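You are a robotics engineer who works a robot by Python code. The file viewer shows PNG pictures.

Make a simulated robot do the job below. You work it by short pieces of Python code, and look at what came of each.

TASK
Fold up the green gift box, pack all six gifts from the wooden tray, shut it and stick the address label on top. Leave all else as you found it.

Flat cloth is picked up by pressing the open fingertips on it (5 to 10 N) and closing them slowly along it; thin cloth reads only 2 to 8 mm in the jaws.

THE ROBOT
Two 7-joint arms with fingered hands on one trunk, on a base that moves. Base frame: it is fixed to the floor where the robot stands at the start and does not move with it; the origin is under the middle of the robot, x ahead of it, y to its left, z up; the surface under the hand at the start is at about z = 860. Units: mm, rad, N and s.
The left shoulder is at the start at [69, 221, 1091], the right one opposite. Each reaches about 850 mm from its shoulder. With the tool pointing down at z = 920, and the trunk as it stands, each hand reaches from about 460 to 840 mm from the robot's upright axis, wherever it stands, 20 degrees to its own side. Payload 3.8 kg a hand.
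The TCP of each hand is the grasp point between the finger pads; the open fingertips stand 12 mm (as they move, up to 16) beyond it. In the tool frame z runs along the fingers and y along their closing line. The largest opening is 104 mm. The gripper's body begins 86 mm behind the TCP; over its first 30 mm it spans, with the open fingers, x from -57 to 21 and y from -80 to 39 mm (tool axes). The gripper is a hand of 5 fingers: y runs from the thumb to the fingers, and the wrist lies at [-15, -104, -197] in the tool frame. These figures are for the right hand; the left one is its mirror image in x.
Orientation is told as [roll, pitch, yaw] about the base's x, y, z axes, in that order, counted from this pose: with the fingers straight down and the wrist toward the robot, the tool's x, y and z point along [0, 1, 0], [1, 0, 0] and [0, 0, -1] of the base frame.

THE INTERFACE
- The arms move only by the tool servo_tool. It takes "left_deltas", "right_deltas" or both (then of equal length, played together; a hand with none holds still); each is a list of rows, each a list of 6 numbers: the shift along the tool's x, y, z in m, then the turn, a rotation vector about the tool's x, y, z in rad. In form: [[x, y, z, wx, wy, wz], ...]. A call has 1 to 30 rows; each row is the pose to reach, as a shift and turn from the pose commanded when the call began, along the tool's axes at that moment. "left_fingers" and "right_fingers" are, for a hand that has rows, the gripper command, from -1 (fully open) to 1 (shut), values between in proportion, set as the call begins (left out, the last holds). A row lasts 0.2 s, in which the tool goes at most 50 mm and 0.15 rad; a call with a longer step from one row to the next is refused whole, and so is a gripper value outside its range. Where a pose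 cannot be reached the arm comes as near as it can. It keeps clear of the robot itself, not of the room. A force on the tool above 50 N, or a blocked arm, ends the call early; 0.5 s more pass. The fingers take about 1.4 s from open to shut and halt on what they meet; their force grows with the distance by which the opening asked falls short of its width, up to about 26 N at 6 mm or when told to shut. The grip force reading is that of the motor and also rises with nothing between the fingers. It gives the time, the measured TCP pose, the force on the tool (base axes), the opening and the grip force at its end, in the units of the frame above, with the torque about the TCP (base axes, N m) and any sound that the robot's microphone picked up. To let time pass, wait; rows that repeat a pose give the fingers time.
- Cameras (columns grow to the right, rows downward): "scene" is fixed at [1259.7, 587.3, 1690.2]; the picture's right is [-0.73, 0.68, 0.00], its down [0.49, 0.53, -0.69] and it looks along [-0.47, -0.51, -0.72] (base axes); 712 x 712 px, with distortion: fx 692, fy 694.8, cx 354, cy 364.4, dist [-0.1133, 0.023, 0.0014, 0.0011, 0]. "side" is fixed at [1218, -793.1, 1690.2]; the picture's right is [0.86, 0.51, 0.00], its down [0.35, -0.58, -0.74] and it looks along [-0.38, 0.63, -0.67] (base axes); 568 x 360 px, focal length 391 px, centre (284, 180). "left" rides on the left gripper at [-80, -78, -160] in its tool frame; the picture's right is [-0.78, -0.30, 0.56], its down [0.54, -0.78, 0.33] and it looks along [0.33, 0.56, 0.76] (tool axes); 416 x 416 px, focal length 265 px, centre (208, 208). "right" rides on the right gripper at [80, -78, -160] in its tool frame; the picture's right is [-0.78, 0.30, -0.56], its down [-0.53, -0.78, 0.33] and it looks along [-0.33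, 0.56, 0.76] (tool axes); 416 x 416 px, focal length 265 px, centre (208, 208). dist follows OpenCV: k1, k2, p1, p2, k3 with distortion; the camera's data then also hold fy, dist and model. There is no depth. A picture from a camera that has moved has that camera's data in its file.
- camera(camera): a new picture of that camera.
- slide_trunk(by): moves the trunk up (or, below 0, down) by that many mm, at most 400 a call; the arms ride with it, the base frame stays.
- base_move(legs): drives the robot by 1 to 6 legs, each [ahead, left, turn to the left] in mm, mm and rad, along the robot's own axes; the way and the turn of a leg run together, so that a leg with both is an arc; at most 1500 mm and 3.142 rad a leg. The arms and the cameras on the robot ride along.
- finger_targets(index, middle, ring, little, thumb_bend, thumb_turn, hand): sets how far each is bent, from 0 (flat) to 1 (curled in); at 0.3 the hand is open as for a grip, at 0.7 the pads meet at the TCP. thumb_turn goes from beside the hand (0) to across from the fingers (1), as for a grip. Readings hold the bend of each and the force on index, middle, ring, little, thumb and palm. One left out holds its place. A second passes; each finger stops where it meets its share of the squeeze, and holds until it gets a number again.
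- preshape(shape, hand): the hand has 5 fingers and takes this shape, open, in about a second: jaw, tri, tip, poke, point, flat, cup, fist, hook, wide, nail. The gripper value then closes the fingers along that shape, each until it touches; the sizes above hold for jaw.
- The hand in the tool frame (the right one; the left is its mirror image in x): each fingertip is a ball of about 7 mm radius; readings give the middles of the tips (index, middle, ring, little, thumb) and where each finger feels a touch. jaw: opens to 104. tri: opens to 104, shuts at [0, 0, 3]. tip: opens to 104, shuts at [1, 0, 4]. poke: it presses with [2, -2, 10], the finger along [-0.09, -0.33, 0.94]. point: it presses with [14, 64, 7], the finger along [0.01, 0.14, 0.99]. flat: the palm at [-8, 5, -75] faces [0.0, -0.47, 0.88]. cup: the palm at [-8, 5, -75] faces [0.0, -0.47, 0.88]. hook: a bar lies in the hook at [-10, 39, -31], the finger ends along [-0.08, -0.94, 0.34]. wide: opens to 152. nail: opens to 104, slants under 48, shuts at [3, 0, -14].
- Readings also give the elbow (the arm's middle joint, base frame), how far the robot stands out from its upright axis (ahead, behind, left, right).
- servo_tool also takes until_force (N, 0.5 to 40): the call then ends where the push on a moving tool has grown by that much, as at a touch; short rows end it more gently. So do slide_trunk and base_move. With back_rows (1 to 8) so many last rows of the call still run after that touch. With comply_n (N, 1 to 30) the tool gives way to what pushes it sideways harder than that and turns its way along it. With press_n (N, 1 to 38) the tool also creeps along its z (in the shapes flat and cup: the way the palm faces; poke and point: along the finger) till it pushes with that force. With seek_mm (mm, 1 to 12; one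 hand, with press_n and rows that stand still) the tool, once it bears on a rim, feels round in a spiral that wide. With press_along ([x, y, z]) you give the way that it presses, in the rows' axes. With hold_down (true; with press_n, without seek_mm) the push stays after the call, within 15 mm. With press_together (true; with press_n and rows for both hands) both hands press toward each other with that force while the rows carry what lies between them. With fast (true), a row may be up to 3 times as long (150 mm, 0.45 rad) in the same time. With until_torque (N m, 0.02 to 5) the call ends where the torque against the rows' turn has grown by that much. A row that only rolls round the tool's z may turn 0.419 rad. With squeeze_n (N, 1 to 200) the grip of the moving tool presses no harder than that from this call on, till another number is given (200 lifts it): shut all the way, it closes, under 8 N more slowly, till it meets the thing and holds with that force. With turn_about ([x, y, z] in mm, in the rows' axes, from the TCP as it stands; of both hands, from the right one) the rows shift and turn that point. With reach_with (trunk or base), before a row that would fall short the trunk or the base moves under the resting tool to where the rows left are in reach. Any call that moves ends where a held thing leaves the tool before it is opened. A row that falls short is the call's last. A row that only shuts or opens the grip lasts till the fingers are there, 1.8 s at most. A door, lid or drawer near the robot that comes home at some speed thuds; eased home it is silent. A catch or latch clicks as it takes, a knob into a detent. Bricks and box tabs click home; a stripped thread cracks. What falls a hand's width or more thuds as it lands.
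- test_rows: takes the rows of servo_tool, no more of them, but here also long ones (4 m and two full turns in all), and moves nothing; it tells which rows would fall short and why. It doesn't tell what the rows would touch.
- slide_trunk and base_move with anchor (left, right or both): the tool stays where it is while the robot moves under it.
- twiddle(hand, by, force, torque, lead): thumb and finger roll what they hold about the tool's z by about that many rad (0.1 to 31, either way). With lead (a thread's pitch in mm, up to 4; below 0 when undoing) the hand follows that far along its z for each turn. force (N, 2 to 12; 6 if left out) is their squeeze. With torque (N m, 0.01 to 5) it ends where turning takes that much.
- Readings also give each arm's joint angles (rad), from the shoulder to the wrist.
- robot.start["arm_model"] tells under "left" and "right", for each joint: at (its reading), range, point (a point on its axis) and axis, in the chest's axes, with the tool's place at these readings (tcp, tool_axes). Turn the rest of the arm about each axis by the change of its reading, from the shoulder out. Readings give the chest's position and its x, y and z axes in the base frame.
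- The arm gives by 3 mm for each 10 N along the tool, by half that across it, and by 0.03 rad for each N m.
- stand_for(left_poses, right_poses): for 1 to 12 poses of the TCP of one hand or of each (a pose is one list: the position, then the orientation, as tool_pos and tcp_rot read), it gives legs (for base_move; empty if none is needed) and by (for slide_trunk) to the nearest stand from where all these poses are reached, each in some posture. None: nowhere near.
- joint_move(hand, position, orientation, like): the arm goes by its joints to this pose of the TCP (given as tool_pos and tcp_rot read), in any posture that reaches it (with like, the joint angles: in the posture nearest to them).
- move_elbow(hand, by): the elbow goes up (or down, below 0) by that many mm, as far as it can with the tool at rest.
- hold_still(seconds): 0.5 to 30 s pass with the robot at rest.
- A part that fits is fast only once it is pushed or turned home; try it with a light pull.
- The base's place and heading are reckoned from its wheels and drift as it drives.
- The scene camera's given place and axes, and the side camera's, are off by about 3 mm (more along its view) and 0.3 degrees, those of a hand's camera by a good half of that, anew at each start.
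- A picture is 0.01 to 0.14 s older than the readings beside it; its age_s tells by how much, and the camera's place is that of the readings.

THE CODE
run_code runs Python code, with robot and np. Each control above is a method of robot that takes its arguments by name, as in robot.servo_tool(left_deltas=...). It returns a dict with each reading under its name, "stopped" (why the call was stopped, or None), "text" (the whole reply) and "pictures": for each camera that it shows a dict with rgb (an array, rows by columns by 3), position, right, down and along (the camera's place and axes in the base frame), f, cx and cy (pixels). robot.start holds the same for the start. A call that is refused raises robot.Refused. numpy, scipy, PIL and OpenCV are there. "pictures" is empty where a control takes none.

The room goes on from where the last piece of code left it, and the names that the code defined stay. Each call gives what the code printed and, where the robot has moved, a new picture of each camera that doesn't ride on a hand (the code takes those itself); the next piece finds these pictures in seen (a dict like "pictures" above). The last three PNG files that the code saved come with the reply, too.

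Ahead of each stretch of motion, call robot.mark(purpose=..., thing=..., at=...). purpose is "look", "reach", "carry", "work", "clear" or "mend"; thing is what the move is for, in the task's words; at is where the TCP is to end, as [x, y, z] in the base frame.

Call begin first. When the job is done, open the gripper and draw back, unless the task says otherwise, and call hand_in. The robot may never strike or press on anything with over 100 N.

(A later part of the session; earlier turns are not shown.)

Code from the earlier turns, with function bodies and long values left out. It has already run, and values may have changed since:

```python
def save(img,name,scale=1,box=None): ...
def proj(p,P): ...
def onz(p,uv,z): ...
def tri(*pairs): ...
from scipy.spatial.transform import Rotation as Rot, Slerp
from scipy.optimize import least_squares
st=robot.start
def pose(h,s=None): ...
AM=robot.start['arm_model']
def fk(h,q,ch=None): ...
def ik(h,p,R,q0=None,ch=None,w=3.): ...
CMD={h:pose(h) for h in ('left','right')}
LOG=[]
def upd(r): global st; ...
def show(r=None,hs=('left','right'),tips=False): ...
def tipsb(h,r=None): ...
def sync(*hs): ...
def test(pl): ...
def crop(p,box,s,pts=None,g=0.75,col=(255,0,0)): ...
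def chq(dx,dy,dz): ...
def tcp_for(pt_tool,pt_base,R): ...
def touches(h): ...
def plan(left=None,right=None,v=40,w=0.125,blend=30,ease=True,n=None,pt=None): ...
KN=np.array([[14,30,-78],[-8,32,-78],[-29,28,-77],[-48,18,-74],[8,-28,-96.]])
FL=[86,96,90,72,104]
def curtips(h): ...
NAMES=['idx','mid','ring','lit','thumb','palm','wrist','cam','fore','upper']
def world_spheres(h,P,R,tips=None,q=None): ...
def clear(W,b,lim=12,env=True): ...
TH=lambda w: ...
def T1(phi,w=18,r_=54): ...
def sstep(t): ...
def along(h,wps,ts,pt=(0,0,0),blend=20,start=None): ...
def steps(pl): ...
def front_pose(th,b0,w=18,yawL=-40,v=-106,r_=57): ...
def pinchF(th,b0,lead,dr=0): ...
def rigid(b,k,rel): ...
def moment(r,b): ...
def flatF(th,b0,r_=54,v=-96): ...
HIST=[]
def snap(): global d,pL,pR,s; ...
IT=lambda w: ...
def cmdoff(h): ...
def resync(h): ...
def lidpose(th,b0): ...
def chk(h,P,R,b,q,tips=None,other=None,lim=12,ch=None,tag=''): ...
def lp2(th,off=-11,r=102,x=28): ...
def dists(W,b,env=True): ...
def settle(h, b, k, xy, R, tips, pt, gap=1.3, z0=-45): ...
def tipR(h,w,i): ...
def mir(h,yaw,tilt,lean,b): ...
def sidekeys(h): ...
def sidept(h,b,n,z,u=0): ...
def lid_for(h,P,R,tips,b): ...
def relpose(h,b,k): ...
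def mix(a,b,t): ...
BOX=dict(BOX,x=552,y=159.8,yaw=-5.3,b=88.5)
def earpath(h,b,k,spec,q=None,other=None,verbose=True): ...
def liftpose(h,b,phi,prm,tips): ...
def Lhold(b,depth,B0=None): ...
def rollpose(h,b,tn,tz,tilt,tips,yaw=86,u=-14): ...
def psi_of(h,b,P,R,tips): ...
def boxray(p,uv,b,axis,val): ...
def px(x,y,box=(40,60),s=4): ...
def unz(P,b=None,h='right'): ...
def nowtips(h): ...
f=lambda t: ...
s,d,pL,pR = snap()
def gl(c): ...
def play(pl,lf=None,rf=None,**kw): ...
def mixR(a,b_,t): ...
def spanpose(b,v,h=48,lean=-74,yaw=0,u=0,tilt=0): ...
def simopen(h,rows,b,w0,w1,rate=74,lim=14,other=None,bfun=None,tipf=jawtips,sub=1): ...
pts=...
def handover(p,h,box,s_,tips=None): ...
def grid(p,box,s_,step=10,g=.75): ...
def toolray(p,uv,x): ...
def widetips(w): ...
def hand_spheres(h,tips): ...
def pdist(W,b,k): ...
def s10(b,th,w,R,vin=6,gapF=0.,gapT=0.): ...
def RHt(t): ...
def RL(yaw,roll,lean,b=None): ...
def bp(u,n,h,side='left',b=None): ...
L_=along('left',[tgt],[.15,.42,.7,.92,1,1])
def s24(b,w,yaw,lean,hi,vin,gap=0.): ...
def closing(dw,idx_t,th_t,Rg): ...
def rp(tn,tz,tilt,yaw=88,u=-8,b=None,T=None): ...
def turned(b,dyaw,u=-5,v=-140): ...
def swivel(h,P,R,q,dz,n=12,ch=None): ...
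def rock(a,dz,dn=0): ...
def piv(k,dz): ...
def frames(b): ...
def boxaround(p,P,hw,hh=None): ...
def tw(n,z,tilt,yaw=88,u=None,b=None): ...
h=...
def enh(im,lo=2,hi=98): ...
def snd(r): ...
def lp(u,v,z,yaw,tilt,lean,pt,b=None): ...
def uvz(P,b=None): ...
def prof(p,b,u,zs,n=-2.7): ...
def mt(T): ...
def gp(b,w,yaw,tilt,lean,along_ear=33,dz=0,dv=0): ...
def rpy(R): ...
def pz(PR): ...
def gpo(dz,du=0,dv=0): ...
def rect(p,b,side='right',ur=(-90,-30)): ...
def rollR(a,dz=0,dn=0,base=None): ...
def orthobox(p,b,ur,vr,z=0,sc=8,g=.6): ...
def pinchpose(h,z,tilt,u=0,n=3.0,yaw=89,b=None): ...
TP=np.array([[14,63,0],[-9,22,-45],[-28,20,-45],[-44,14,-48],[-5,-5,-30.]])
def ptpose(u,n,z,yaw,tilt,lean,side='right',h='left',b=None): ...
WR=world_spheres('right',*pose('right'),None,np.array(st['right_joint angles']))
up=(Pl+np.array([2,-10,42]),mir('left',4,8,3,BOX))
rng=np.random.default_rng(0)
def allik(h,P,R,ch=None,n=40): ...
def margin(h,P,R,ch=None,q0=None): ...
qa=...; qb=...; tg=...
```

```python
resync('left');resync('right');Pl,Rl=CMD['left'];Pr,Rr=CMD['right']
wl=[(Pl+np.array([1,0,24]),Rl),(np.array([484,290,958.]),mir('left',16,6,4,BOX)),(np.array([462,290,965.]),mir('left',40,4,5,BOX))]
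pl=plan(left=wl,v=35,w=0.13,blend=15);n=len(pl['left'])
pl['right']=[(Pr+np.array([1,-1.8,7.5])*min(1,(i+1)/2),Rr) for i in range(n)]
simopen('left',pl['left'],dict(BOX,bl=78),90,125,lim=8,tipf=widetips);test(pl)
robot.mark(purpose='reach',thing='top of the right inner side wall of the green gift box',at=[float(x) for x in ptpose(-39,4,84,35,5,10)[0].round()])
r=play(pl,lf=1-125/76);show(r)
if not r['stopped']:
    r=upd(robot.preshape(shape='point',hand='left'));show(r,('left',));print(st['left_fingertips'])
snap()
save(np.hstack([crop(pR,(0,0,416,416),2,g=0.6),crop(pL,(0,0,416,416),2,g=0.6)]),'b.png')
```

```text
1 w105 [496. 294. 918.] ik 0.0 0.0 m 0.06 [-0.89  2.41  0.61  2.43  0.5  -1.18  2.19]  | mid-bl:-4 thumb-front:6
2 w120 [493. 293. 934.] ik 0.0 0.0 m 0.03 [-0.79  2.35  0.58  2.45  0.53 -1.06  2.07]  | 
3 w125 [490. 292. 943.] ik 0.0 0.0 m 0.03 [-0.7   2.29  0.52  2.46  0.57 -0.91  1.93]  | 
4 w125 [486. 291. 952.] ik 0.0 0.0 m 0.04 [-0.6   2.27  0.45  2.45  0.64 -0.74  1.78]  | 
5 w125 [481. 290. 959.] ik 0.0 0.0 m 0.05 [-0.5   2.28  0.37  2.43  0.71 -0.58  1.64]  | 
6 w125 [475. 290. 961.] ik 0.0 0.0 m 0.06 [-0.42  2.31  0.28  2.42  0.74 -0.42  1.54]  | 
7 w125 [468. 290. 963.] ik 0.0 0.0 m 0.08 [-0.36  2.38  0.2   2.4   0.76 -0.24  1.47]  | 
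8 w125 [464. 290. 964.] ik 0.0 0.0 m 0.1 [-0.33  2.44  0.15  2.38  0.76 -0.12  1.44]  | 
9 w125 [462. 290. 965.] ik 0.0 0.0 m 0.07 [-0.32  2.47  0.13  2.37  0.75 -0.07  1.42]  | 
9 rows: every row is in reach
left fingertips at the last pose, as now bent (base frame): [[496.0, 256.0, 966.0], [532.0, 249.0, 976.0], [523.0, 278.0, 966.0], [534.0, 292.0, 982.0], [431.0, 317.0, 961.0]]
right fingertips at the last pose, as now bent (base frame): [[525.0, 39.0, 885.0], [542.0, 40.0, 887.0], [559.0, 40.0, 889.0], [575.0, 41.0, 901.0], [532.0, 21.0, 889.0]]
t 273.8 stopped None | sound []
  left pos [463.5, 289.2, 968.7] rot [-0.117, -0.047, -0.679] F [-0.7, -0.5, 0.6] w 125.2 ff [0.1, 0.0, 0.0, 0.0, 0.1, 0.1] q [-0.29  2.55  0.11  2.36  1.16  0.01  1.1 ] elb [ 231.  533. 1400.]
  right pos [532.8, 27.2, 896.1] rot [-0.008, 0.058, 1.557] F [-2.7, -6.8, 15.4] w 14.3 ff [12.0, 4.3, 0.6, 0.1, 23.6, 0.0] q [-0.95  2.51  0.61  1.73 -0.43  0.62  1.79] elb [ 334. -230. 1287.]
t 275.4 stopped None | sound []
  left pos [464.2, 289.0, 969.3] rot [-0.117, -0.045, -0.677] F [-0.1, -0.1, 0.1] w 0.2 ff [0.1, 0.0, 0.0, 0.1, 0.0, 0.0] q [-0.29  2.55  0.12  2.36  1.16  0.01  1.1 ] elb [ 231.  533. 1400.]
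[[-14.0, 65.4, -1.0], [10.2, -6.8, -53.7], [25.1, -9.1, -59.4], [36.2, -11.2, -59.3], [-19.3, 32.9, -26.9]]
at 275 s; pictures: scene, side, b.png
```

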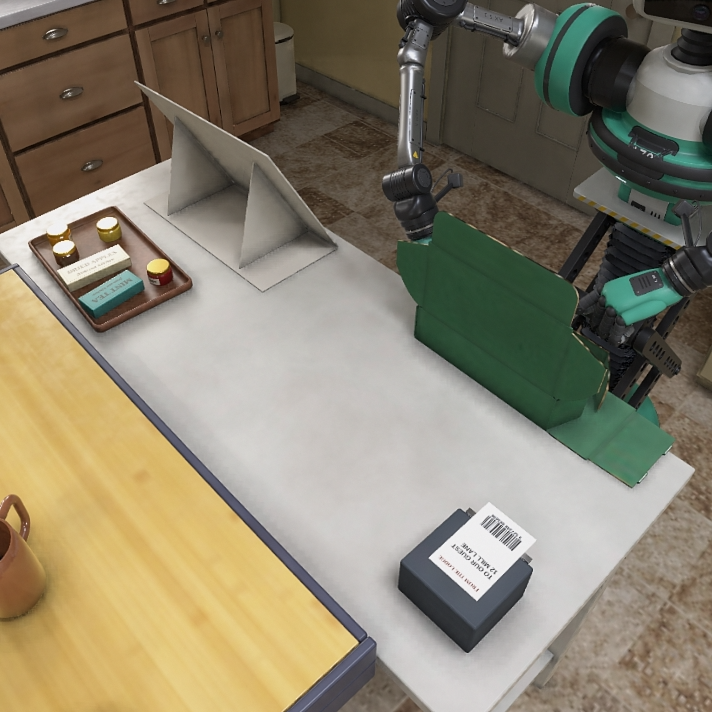

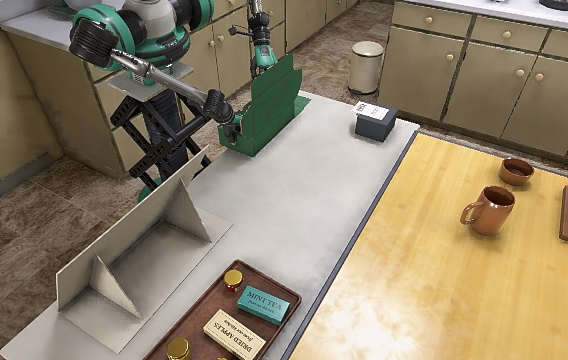

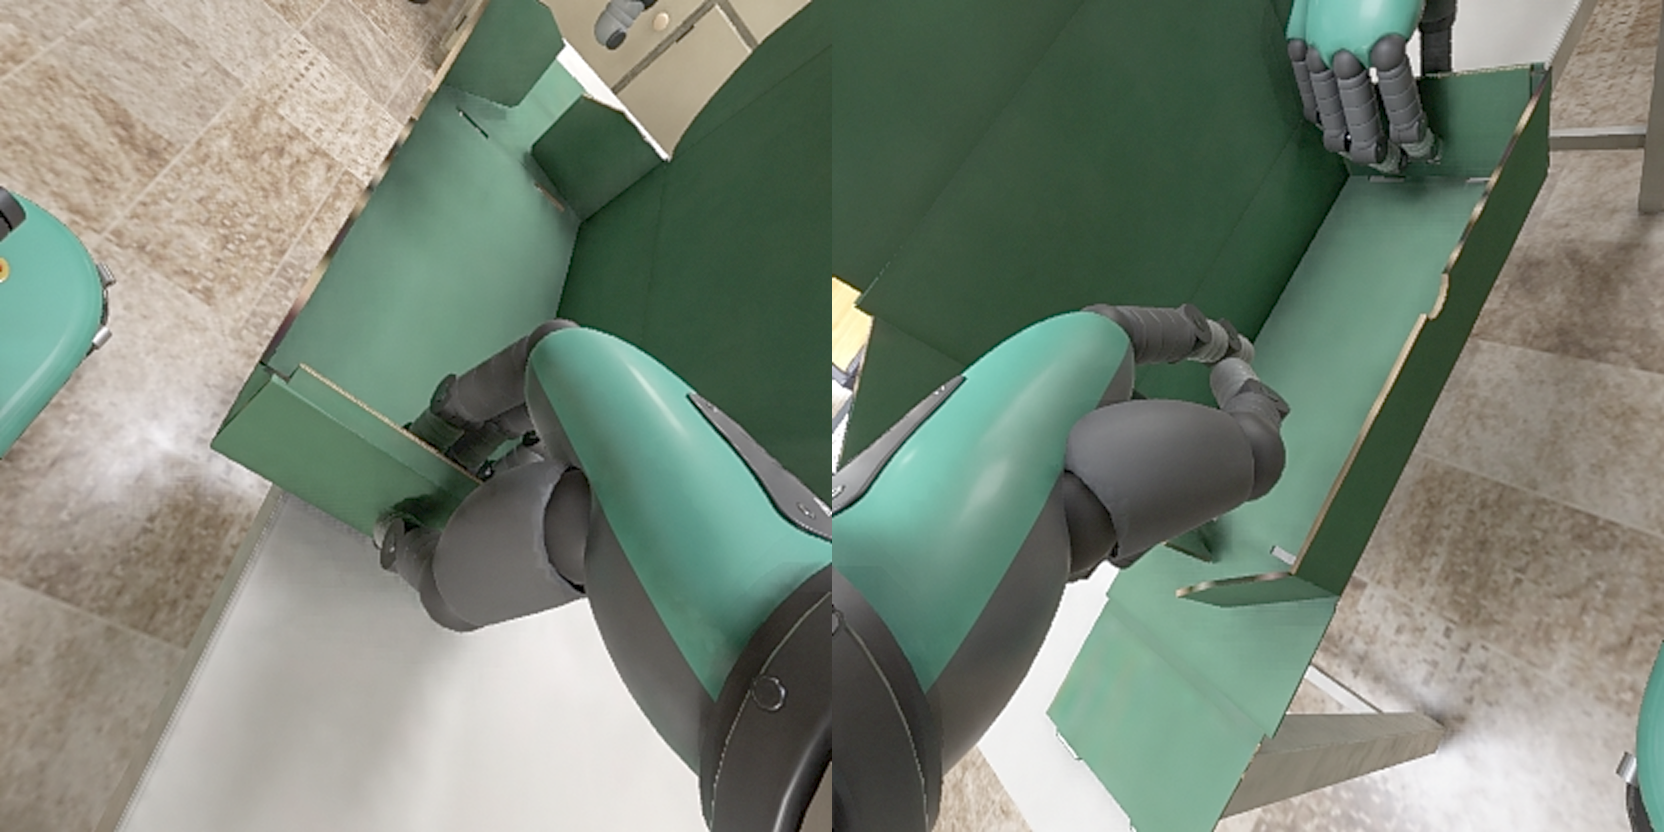

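```python
save(crop(pL,(245,20,375,110),10,g=0.5),'a.png')
TP=curtips('left')
def ptpose(u,n,z,yaw,tilt,lean,side='right',h='left',b=None):
    b=b or BOX;R=mir(h,yaw,tilt,lean,b);t=np.array([14*(1 if h=='right' else -1),65,-1.]);return tcp_for(t,sidept(side,b,n,z,u),R),R
WR=world_spheres('right',*pose('right'),None,np.array(st['right_joint angles']))
def gapto(W,O): return (np.linalg.norm(W[:,None,:3]-O[None,:,:3],axis=2)-W[:,None,3]-O[None,:,3]).min()
qa=np.array(st['left_joint angles'])
for like in([1.5,.6,-1.7,2.2,.7,-.9,1.2],[1.2,.7,-1.35,2.2,.7,-1.1,1.1],[.9,.6,-1.1,2.2,.7,-1.2,1.1],[1.9,.5,-2.05,2.2,.7,-.7,1.6]):
  for tg in(ptpose(-52,24,112,35,5,10),ptpose(-70,40,120,40,5,10)):
    qb=ik('left',*tg,np.array(like))[0];dm=[];Ps=[];gp_=[]
    for t in np.linspace(0,1,21):
        q=qa*(1-t)+qb*t;P,R,_=fk('left',q);W=world_spheres('left',P,R,TP,q);D=dists(W,BOX);dm.append(min(v.min() for v in D.values()));Ps.append(P);gp_.append(gapto(W,WR))
    print(qb.round(2),'min',round(min(dm)),'at',np.argmin(dm),np.array(Ps).max(0).round(),np.array(Ps).min(0).round(),'gap',round(min(gp_)),fk('left',qb)[2][3].round())
```

```text
[ 1.59  0.69 -1.63  2.31  0.83 -1.06  1.27] min 11 at 10 [ 520.  415. 1009.] [435.  97. 966.] gap 7 [ 352.  534. 1166.]
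[ 1.62  0.79 -1.64  2.37  0.91 -0.99  1.14] min 22 at 10 [ 510.  410. 1012.] [421. 117. 970.] gap 30 [ 335.  559. 1174.]
[ 1.26  0.66 -1.35  2.31  0.77 -1.23  1.09] min 19 at 11 [513. 413. 998.] [435.  97. 950.] gap 5 [ 339.  529. 1095.]
[ 1.27  0.77 -1.32  2.37  0.87 -1.16  0.98] min 29 at 10 [505. 406. 999.] [421. 117. 963.] gap 28 [ 323.  554. 1105.]
[ 1.03  0.6  -1.15  2.31  0.71 -1.35  0.95] min 11 at 12 [509. 410. 990.] [435.  97. 932.] gap 7 [ 321.  515. 1044.]
[ 1.02  0.7  -1.1   2.37  0.81 -1.3   0.86] min 25 at 12 [503. 402. 991.] [421. 117. 945.] gap 30 [ 309.  539. 1053.]
[ 2.05  0.58 -2.04  2.31  0.86 -0.8   1.56] min 4 at 10 [ 528.  407. 1029.] [434.  88. 966.] gap 20 [ 353.  510. 1271.]
[ 2.12  0.68 -2.08  2.37  0.92 -0.71  1.43] min 15 at 10 [ 519.  404. 1040.] [421. 105. 970.] gap 38 [ 334.  535. 1279.]
at 275 s; pictures: a.png
```

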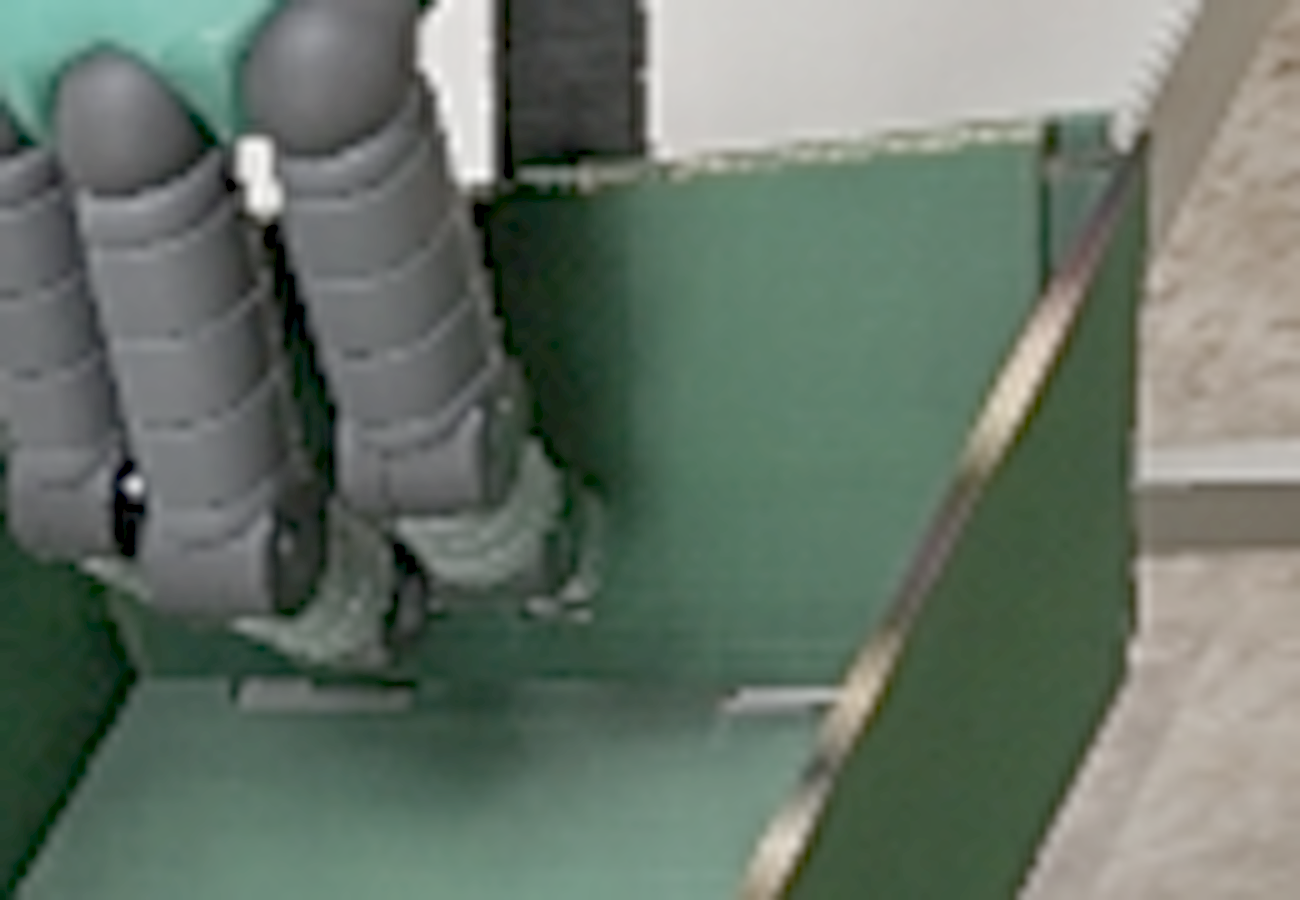

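```python
def pair(W,O):
    D=np.linalg.norm(W[:,None,:3]-O[None,:,:3],axis=2)-W[:,None,3]-O[None,:,3];out=[]
    for a in np.unique(W[:,4]):
        for b_ in np.unique(O[:,4]):
            v=D[np.ix_(W[:,4]==a,O[:,4]==b_)].min()
            if v<25: out.append((round(v),NAMES[int(a)],NAMES[int(b_)]))
    return sorted(out)[:5]
q0=np.array([1.35,.77,-1.4,2.37,.87,-1.12,1.0])
for o in[(35,5,10),(45,5,15),(50,8,20),(55,10,15),(40,0,20),(45,12,25)]:
    tg=ptpose(-42,4,82,*o);q,e,a,m=ik('left',*tg,q0);W=world_spheres('left',*tg,TP,q);print(o,round(m,2),pair(W,WR),clear(W,BOX,12))
```

```text
(35, 5, 10) 0.27 [(16, 'idx', 'palm'), (22, 'idx', 'idx')] idx-sr:-2 idx-ir:0 idx-or:5 idx-fr:8
(45, 5, 15) 0.34 [(11, 'idx', 'palm'), (18, 'idx', 'idx'), (23, 'mid', 'palm')] idx-sr:-2 idx-ir:0 idx-or:5 idx-fr:8
(50, 8, 20) 0.39 [(8, 'idx', 'palm'), (14, 'idx', 'idx'), (20, 'mid', 'palm'), (23, 'mid', 'idx')] idx-sr:-2 idx-ir:0 idx-or:5 idx-fr:8
(55, 10, 15) 0.39 [(10, 'idx', 'palm'), (16, 'idx', 'idx'), (19, 'mid', 'palm'), (22, 'mid', 'idx')] idx-sr:-2 idx-ir:1 idx-or:5 idx-fr:8
(40, 0, 20) 0.37 [(8, 'idx', 'palm'), (15, 'idx', 'idx'), (22, 'mid', 'palm')] idx-sr:-2 idx-ir:0 idx-or:5 idx-fr:8
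(45, 12, 25) 0.33 [(10, 'idx', 'palm'), (14, 'idx', 'idx')] idx-sr:-2 idx-ir:1 idx-or:5 idx-fr:8
at 275 s; pictures: none, as the robot has not moved
```

```python
tg=ptpose(-70,40,120,38,5,10)
robot.mark(purpose='reach',thing='top of the right inner side wall of the green gift box',at=[float(x) for x in ptpose(-42,4,84,35,5,10)[0].round()])
r=upd(robot.joint_move(hand='left',position=[float(x) for x in tg[0]],orientation=rpy(tg[1]),like=[1.35,.77,-1.4,2.37,.87,-1.12,1.0]));show(r);sync('left');resync('left');resync('right')
if not r['stopped']:
    pl=plan(left=[ptpose(-46,8,102,35,5,10),ptpose(-42,4.5,92,35,5,10)],v=25,blend=12);test(pl)
    r=play(pl);show(r);print(unz(tipsb('left')[0],BOX))
snap()
save(np.hstack([crop(pR,(50,50,350,350),3,g=0.6),crop(pL,(100,80,300,280),4.5,g=0.6)]),'b.png')
```

```text
t 279.5 stopped None | sound []
  left pos [417.6, 115.4, 973.2] rot [-0.172, -0.088, -0.642] F [-0.2, -0.1, -0.3] w 0.2 ff [0.0, 0.0, 0.0, 0.1, 0.1, 0.0] q [ 1.29  0.76 -1.35  2.39  0.83 -1.18  1.05] elb [ 329.  553. 1107.]
  right pos [534.4, 27.8, 895.9] rot [-0.008, 0.056, 1.557] F [-2.0, -3.7, 13.9] w 14.3 ff [11.8, 4.3, 1.9, 0.1, 21.3, 0.1] q [-0.96  2.51  0.61  1.73 -0.43  0.62  1.78] elb [ 334. -230. 1287.]
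3 rows: every row is in reach
left fingertips at the last pose, as now bent (base frame): [[488.0, 32.0, 954.0], [446.0, 100.0, 1001.0], [452.0, 115.0, 1002.0], [459.0, 126.0, 1004.0], [461.0, 51.0, 978.0]]
t 280.5 stopped None | sound []
  left pos [445.5, 77.0, 945.6] rot [-0.18, -0.081, -0.593] F [0.3, 0.0, 0.1] w 0.2 ff [0.0, 0.1, 0.1, 0.1, 0.0, 0.0] q [ 1.26  0.6  -1.41  2.22  0.72 -1.18  1.11] elb [ 348.  511. 1092.]
  right pos [534.4, 27.8, 895.9] rot [-0.008, 0.056, 1.559] F [-3.0, -3.0, 12.9] w 14.3 ff [11.9, 4.2, 2.1, 0.1, 21.4, 0.0] q [-0.96  2.51  0.61  1.73 -0.43  0.62  1.78] elb [ 330. -229. 1288.]
[[-43.6   5.5  89.8]]
at 281 s; pictures: scene, side, b.png
```

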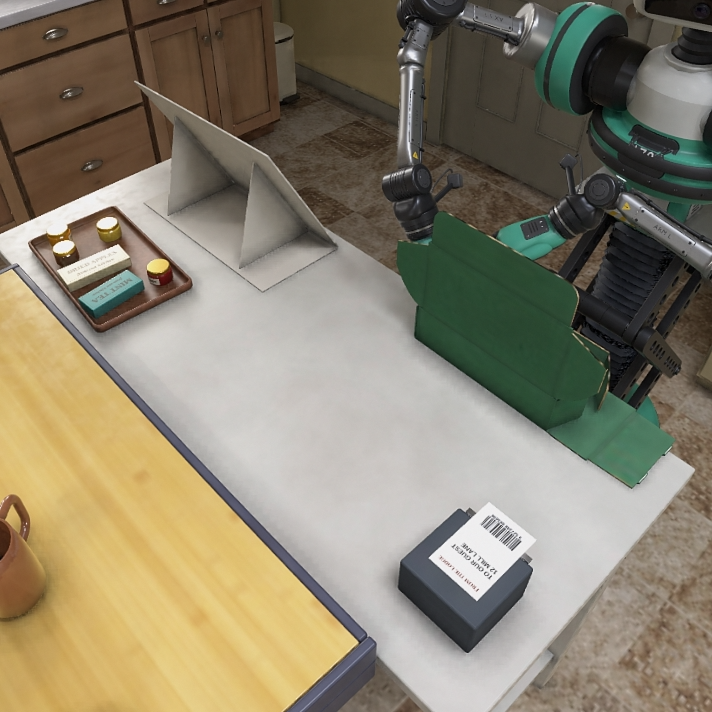

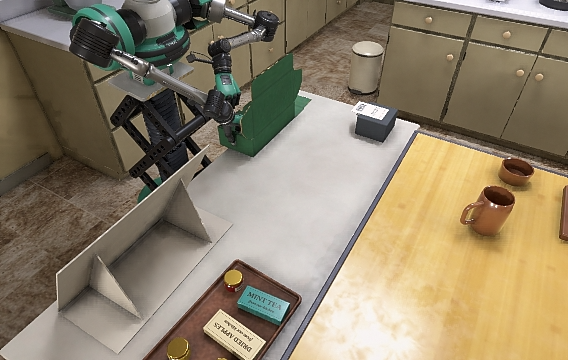

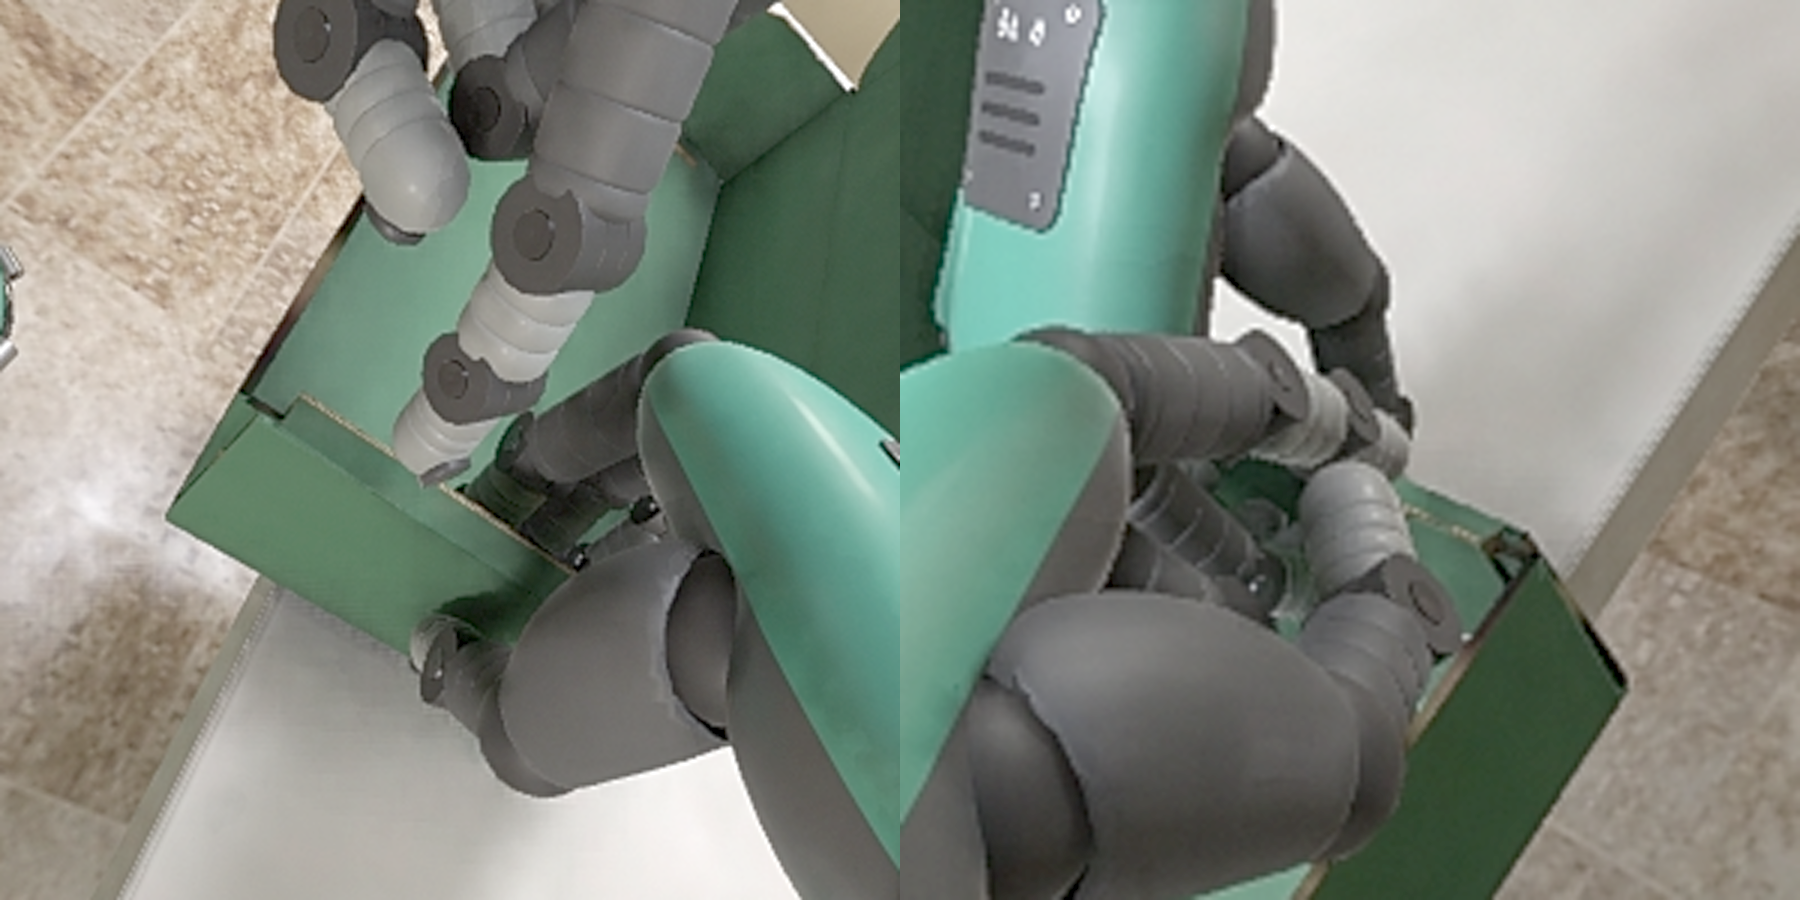

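```python
X=tri((pR,(151,183)),(pL,(230.4,201.8)));print(X)
X=X[0] if isinstance(X,tuple) else X
print(unz(X,BOX));
ti=tipsb('left')[0];print(proj(pR,ti[None]),(430/3+50,450/3+50))
save(np.hstack([crop(pR,(130,150,230,250),8,g=0.6,pts=np.array([ti,X,X+[25,0,0]])),crop(pL,(170,140,270,240),8,g=0.6,pts=np.array([ti,X,X+[15,0,0]]))]),'b.png')
```

```text
(array([468.4,  32.3, 935.7]), [1.8, 1.8])
[[-64.3   6.6  72.7]]
[[193.99 195.63]] (193.33333333333334, 200.0)
at 281 s; pictures: b.png
```

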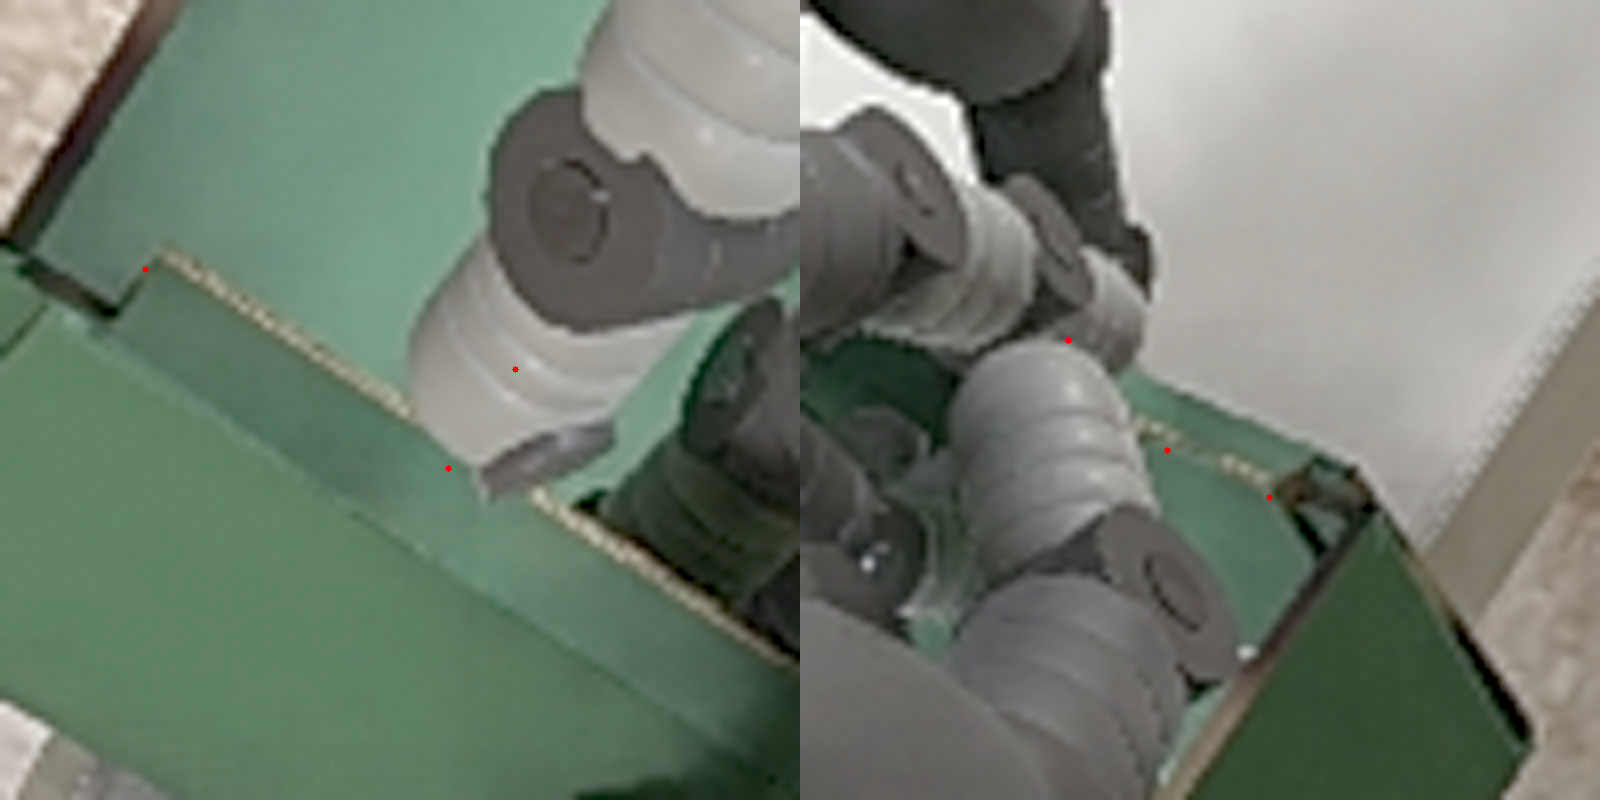

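```python
print(unz(onz(pL,(170+(1235-800)/8,140+465/8),937.),BOX))
resync('left');P,R=CMD['left']
pl={'left':[(P+np.array([2.5,.8,-4]),R),(P+np.array([3,1.0,-7]),R)]}
robot.mark(purpose='work',thing='top of the right inner side wall of the green gift box',at=(P+[3,1,-12]).round().tolist())
r=play(pl,until_force=3);show(r,('left',));resync('left');resync('right');touches('left')
P,R=CMD['left']
r=play({'left':[(P,R)]*7},press_n=33,press_along=[float(x) for x in R.T@np.array([0,0,-1.])])
print(snd(r));show(r);print(resync('left'),resync('right'));print(unz(tipsb('left')[0],BOX));touches('left')
snap()
save(np.hstack([crop(pR,(110,140,230,260),7,g=0.6),crop(pL,(170,140,290,260),7,g=0.6)]),'b.png')
print([k for k in r.keys()])
```

```text
[[-59.8   5.6  74. ]]
t 281.4 stopped None | sound []
  left pos [449.0, 78.0, 939.5] rot [-0.178, -0.084, -0.593] F [1.0, -0.8, -1.2] w 0.2 ff [0.0, 0.1, 0.1, 0.1, 0.0, 0.1] q [ 1.25  0.6  -1.41  2.2   0.71 -1.17  1.1 ] elb [ 348.  514. 1088.]
touch raw [None, [6.4, 82.9, 1.3], None, None, [-1.4, -37.7, 6.2]]
  finger 1 base [521.1  36.8 944.1] from tip (tool) [-2.1 90.  59.3] d 107.8
  finger 4 base [416.9  96.7 930.5] from tip (tool) [ 15.9 -69.   34.3] d 78.7
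['left_mean force: [-0.29, -3.82, 7.75]', 'right_mean force: [-1.22, -1.65, 12.03]']
t 283.3 stopped None | sound []
  left pos [447.9, 71.3, 907.3] rot [-0.183, -0.116, -0.61] F [0.0, -8.2, 13.0] w 0.2 ff [13.1, 0.0, 0.0, 0.1, 0.2, 0.0] q [ 1.18  0.6  -1.46  2.18  0.59 -1.08  1.1 ] elb [ 338.  510. 1066.]
  right pos [534.3, 27.7, 895.9] rot [-0.007, 0.053, 1.559] F [-1.3, -0.9, 12.5] w 14.2 ff [12.5, 4.6, 2.7, 0.1, 20.7, 0.1] q [-0.96  2.51  0.61  1.73 -0.43  0.62  1.78] elb [ 333. -228. 1287.]
[ 1.   5.8 -8.5] [-2.3  0.1 -7.2]
[[-37.1  -8.9  60.9]]
touch raw [[-13.6, 65.8, -15.3], None, None, None, None]
  finger 0 base [493.7  26.3 932.3] from tip (tool) [  4.9  -5.9 -10.2] d 12.8
['stopped', 'text', 't', 'left_tool_pos', 'left_tcp_rot', 'left_ft_force', 'left_mean force', 'left_ft_torque', 'left_grip_width', 'left_grip_force', 'left_shape', 'left_bend', 'left_finger forces', 'left_fingertips', 'left_touch', 'left_joint angles', 'left_elbow', 'right_tool_pos', 'right_tcp_rot', 'right_ft_force', 'right_mean force', 'right_ft_torque', 'right_grip_width', 'right_grip_force', 'right_shape', 'right_bend', 'right_finger forces', 'right_fingertips', 'right_touch', 'right_joint angles', 'right_elbow', "left joints allow a turn about the tool's z of", 'trunk travel left (down, up)', 'robot x, y, heading', 'stands out', 'chest position', 'chest axes', 'pictures']
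at 283 s; pictures: scene, side, b.png
```

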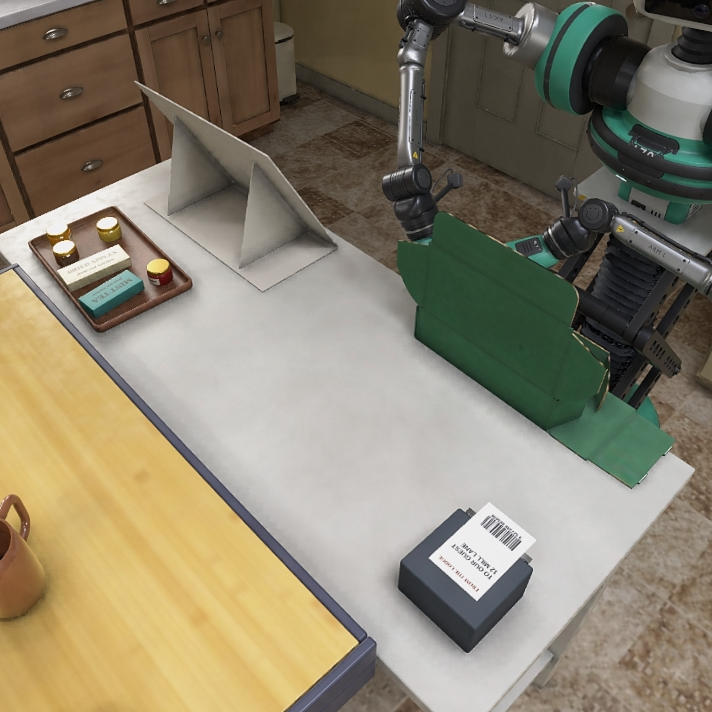

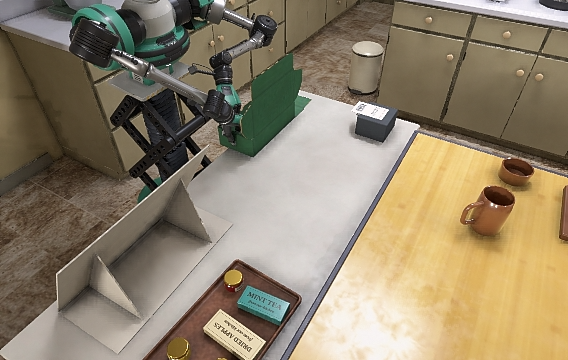

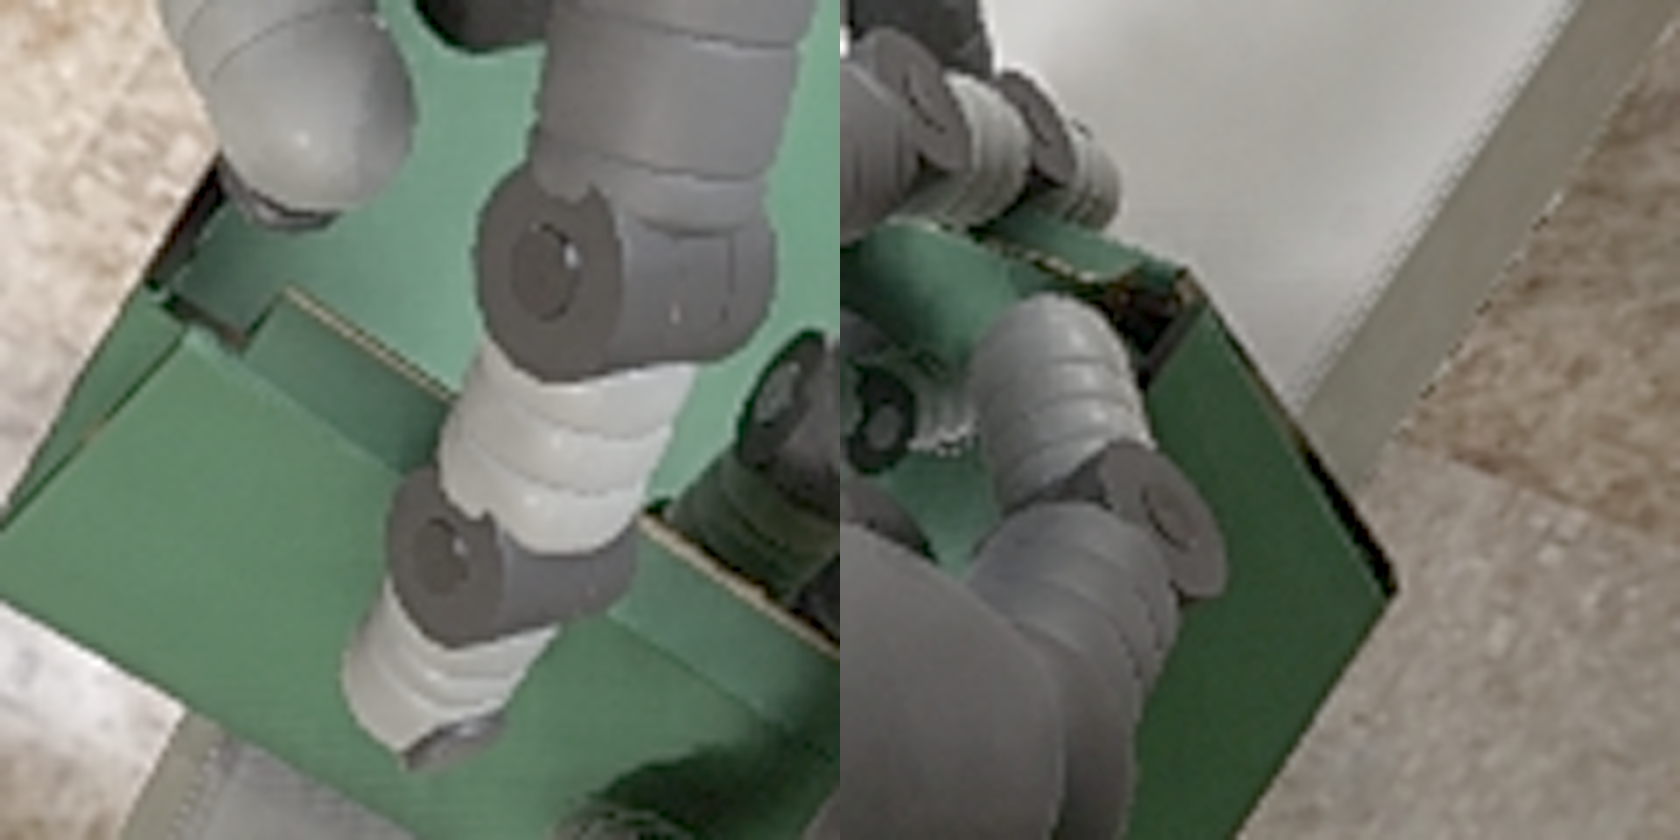

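```python
TP=np.array([[14,65.4,-1],[-10.2,-6.8,-53.7],[-25.1,-9.1,-59.4],[-36.2,-11.2,-59.3],[19.3,32.9,-26.9]])
def chain2(a,b,L,fr,c=0.75):
    # planar finger, joints bend toward -y; returns joints
    best=None;fr=np.array(fr)*L;d=b-a;D=np.linalg.norm(d);u=d/D;out=np.array([0,.3,1.]);n=out-u*(out@u);n/=np.linalg.norm(n)
    for k in np.linspace(0,2.0,200):
        ang=np.array([0,-k,-(1+c)*k]);v=np.c_[np.cos(ang),np.sin(ang)]*fr[:,None];cc=v.sum(0)
        if np.linalg.norm(cc)<=D:break
    th=-np.arctan2(cc[1],cc[0]);Rm=np.array([[np.cos(th),-np.sin(th)],[np.sin(th),np.cos(th)]]);p=np.cumsum(v@Rm.T,0)
    return np.array([a]+[a+x*u+y*n for x,y in p]),k
for i in(1,2,3): print(chain2(KN[i].astype(float),TP[i],FL[i],[.515,.3,.185]))
h275=[h for h in HIST if abs(h[0]-280.5)<.05][0];L275=[L for L in LOG if abs(L['t']-280.5)<.05][0]
Pq,Rq=pose('left',L275)
pts=np.vstack([mt(chain2(KN[i].astype(float),TP[i],FL[i],[.515,.3,.185])[0]) for i in(1,2,3)])@Rq.T+Pq
Pq,Rq=pose('left');pts2=np.vstack([mt(chain2(KN[i].astype(float),TP[i],FL[i],[.515,.3,.185])[0]) for i in(1,2,3)])@Rq.T+Pq
save(np.hstack([crop(h275[4],(80,0,380,200),3,g=.6,pts=pts),crop(pR,(80,0,380,200),3,g=.6,pts=pts2)]),'a.png')
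h=[h for h in HIST if abs(h[0]-275.4)<.05][0];L_=[L for L in LOG if abs(L['t']-275.4)<.05][0];Pq,Rq=pose('left',L_)
pts=np.vstack([mt(chain2(KN[i].astype(float),TP[i],FL[i],[.515,.3,.185])[0]) for i in(1,2,3)])@Rq.T+Pq
save(crop(h[1],boxaround(h[1],Pq+[0,0,40],45),9,g=.45,pts=pts),'b.png')
```

```text
(array([[ -8.  ,  32.  , -78.  ],
       [ -9.11,  23.25, -29.35],
       [-10.35,  -4.72, -36.09],
       [-10.2 ,  -6.75, -53.73]]), np.float64(1.6281407035175879))
(array([[-29.  ,  28.  , -77.  ],
       [-26.56,  14.84, -32.63],
       [-24.55, -10.06, -42.87],
       [-25.12,  -8.95, -59.47]]), np.float64(1.6683417085427137))
(array([[-48.  ,  18.  , -74.  ],
       [-41.06,   8.81, -38.75],
       [-35.02, -10.59, -46.07],
       [-36.22, -11.15, -59.33]]), np.float64(1.6180904522613067))
Traceback (most recent call last):
  File "code236", line 12, in <module>
    h275=[h for h in HIST if abs(h[0]-280.5)<.05][0];L275=[L for L in LOG if abs(L['t']-280.5)<.05][0]
                                                                                 ~^^^^^
KeyError: 't'
at 283 s; pictures: none, as the robot has not moved
```

```python
def logat(t): return [L for L in LOG if abs(L.get('t',-9)-t)<.05][0]
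def histat(t): return [h for h in HIST if abs(h[0]-t)<.05][0]
CJ=np.vstack([mt(chain2(KN[i].astype(float),TP[i],FL[i],[.515,.3,.185])[0]) for i in(1,2,3)])
def cj(L): Pq,Rq=pose('left',L);return CJ@Rq.T+Pq
save(np.hstack([crop(histat(280.5)[4],(80,0,380,200),3,g=.6,pts=cj(logat(280.5))),crop(pR,(80,0,380,200),3,g=.6,pts=cj(st))]),'a.png')
h=histat(275.4);L_=logat(275.4)
save(np.hstack([crop(h[1],boxaround(h[1],pose('left',L_)[0]+[0,0,40],45),9,g=.45,pts=cj(L_)),crop(h[1],boxaround(h[1],pose('left',L_)[0]+[0,0,40],45),9,g=.45)]),'b.png')
```

```text
at 283 s; pictures: a.png, b.png
```

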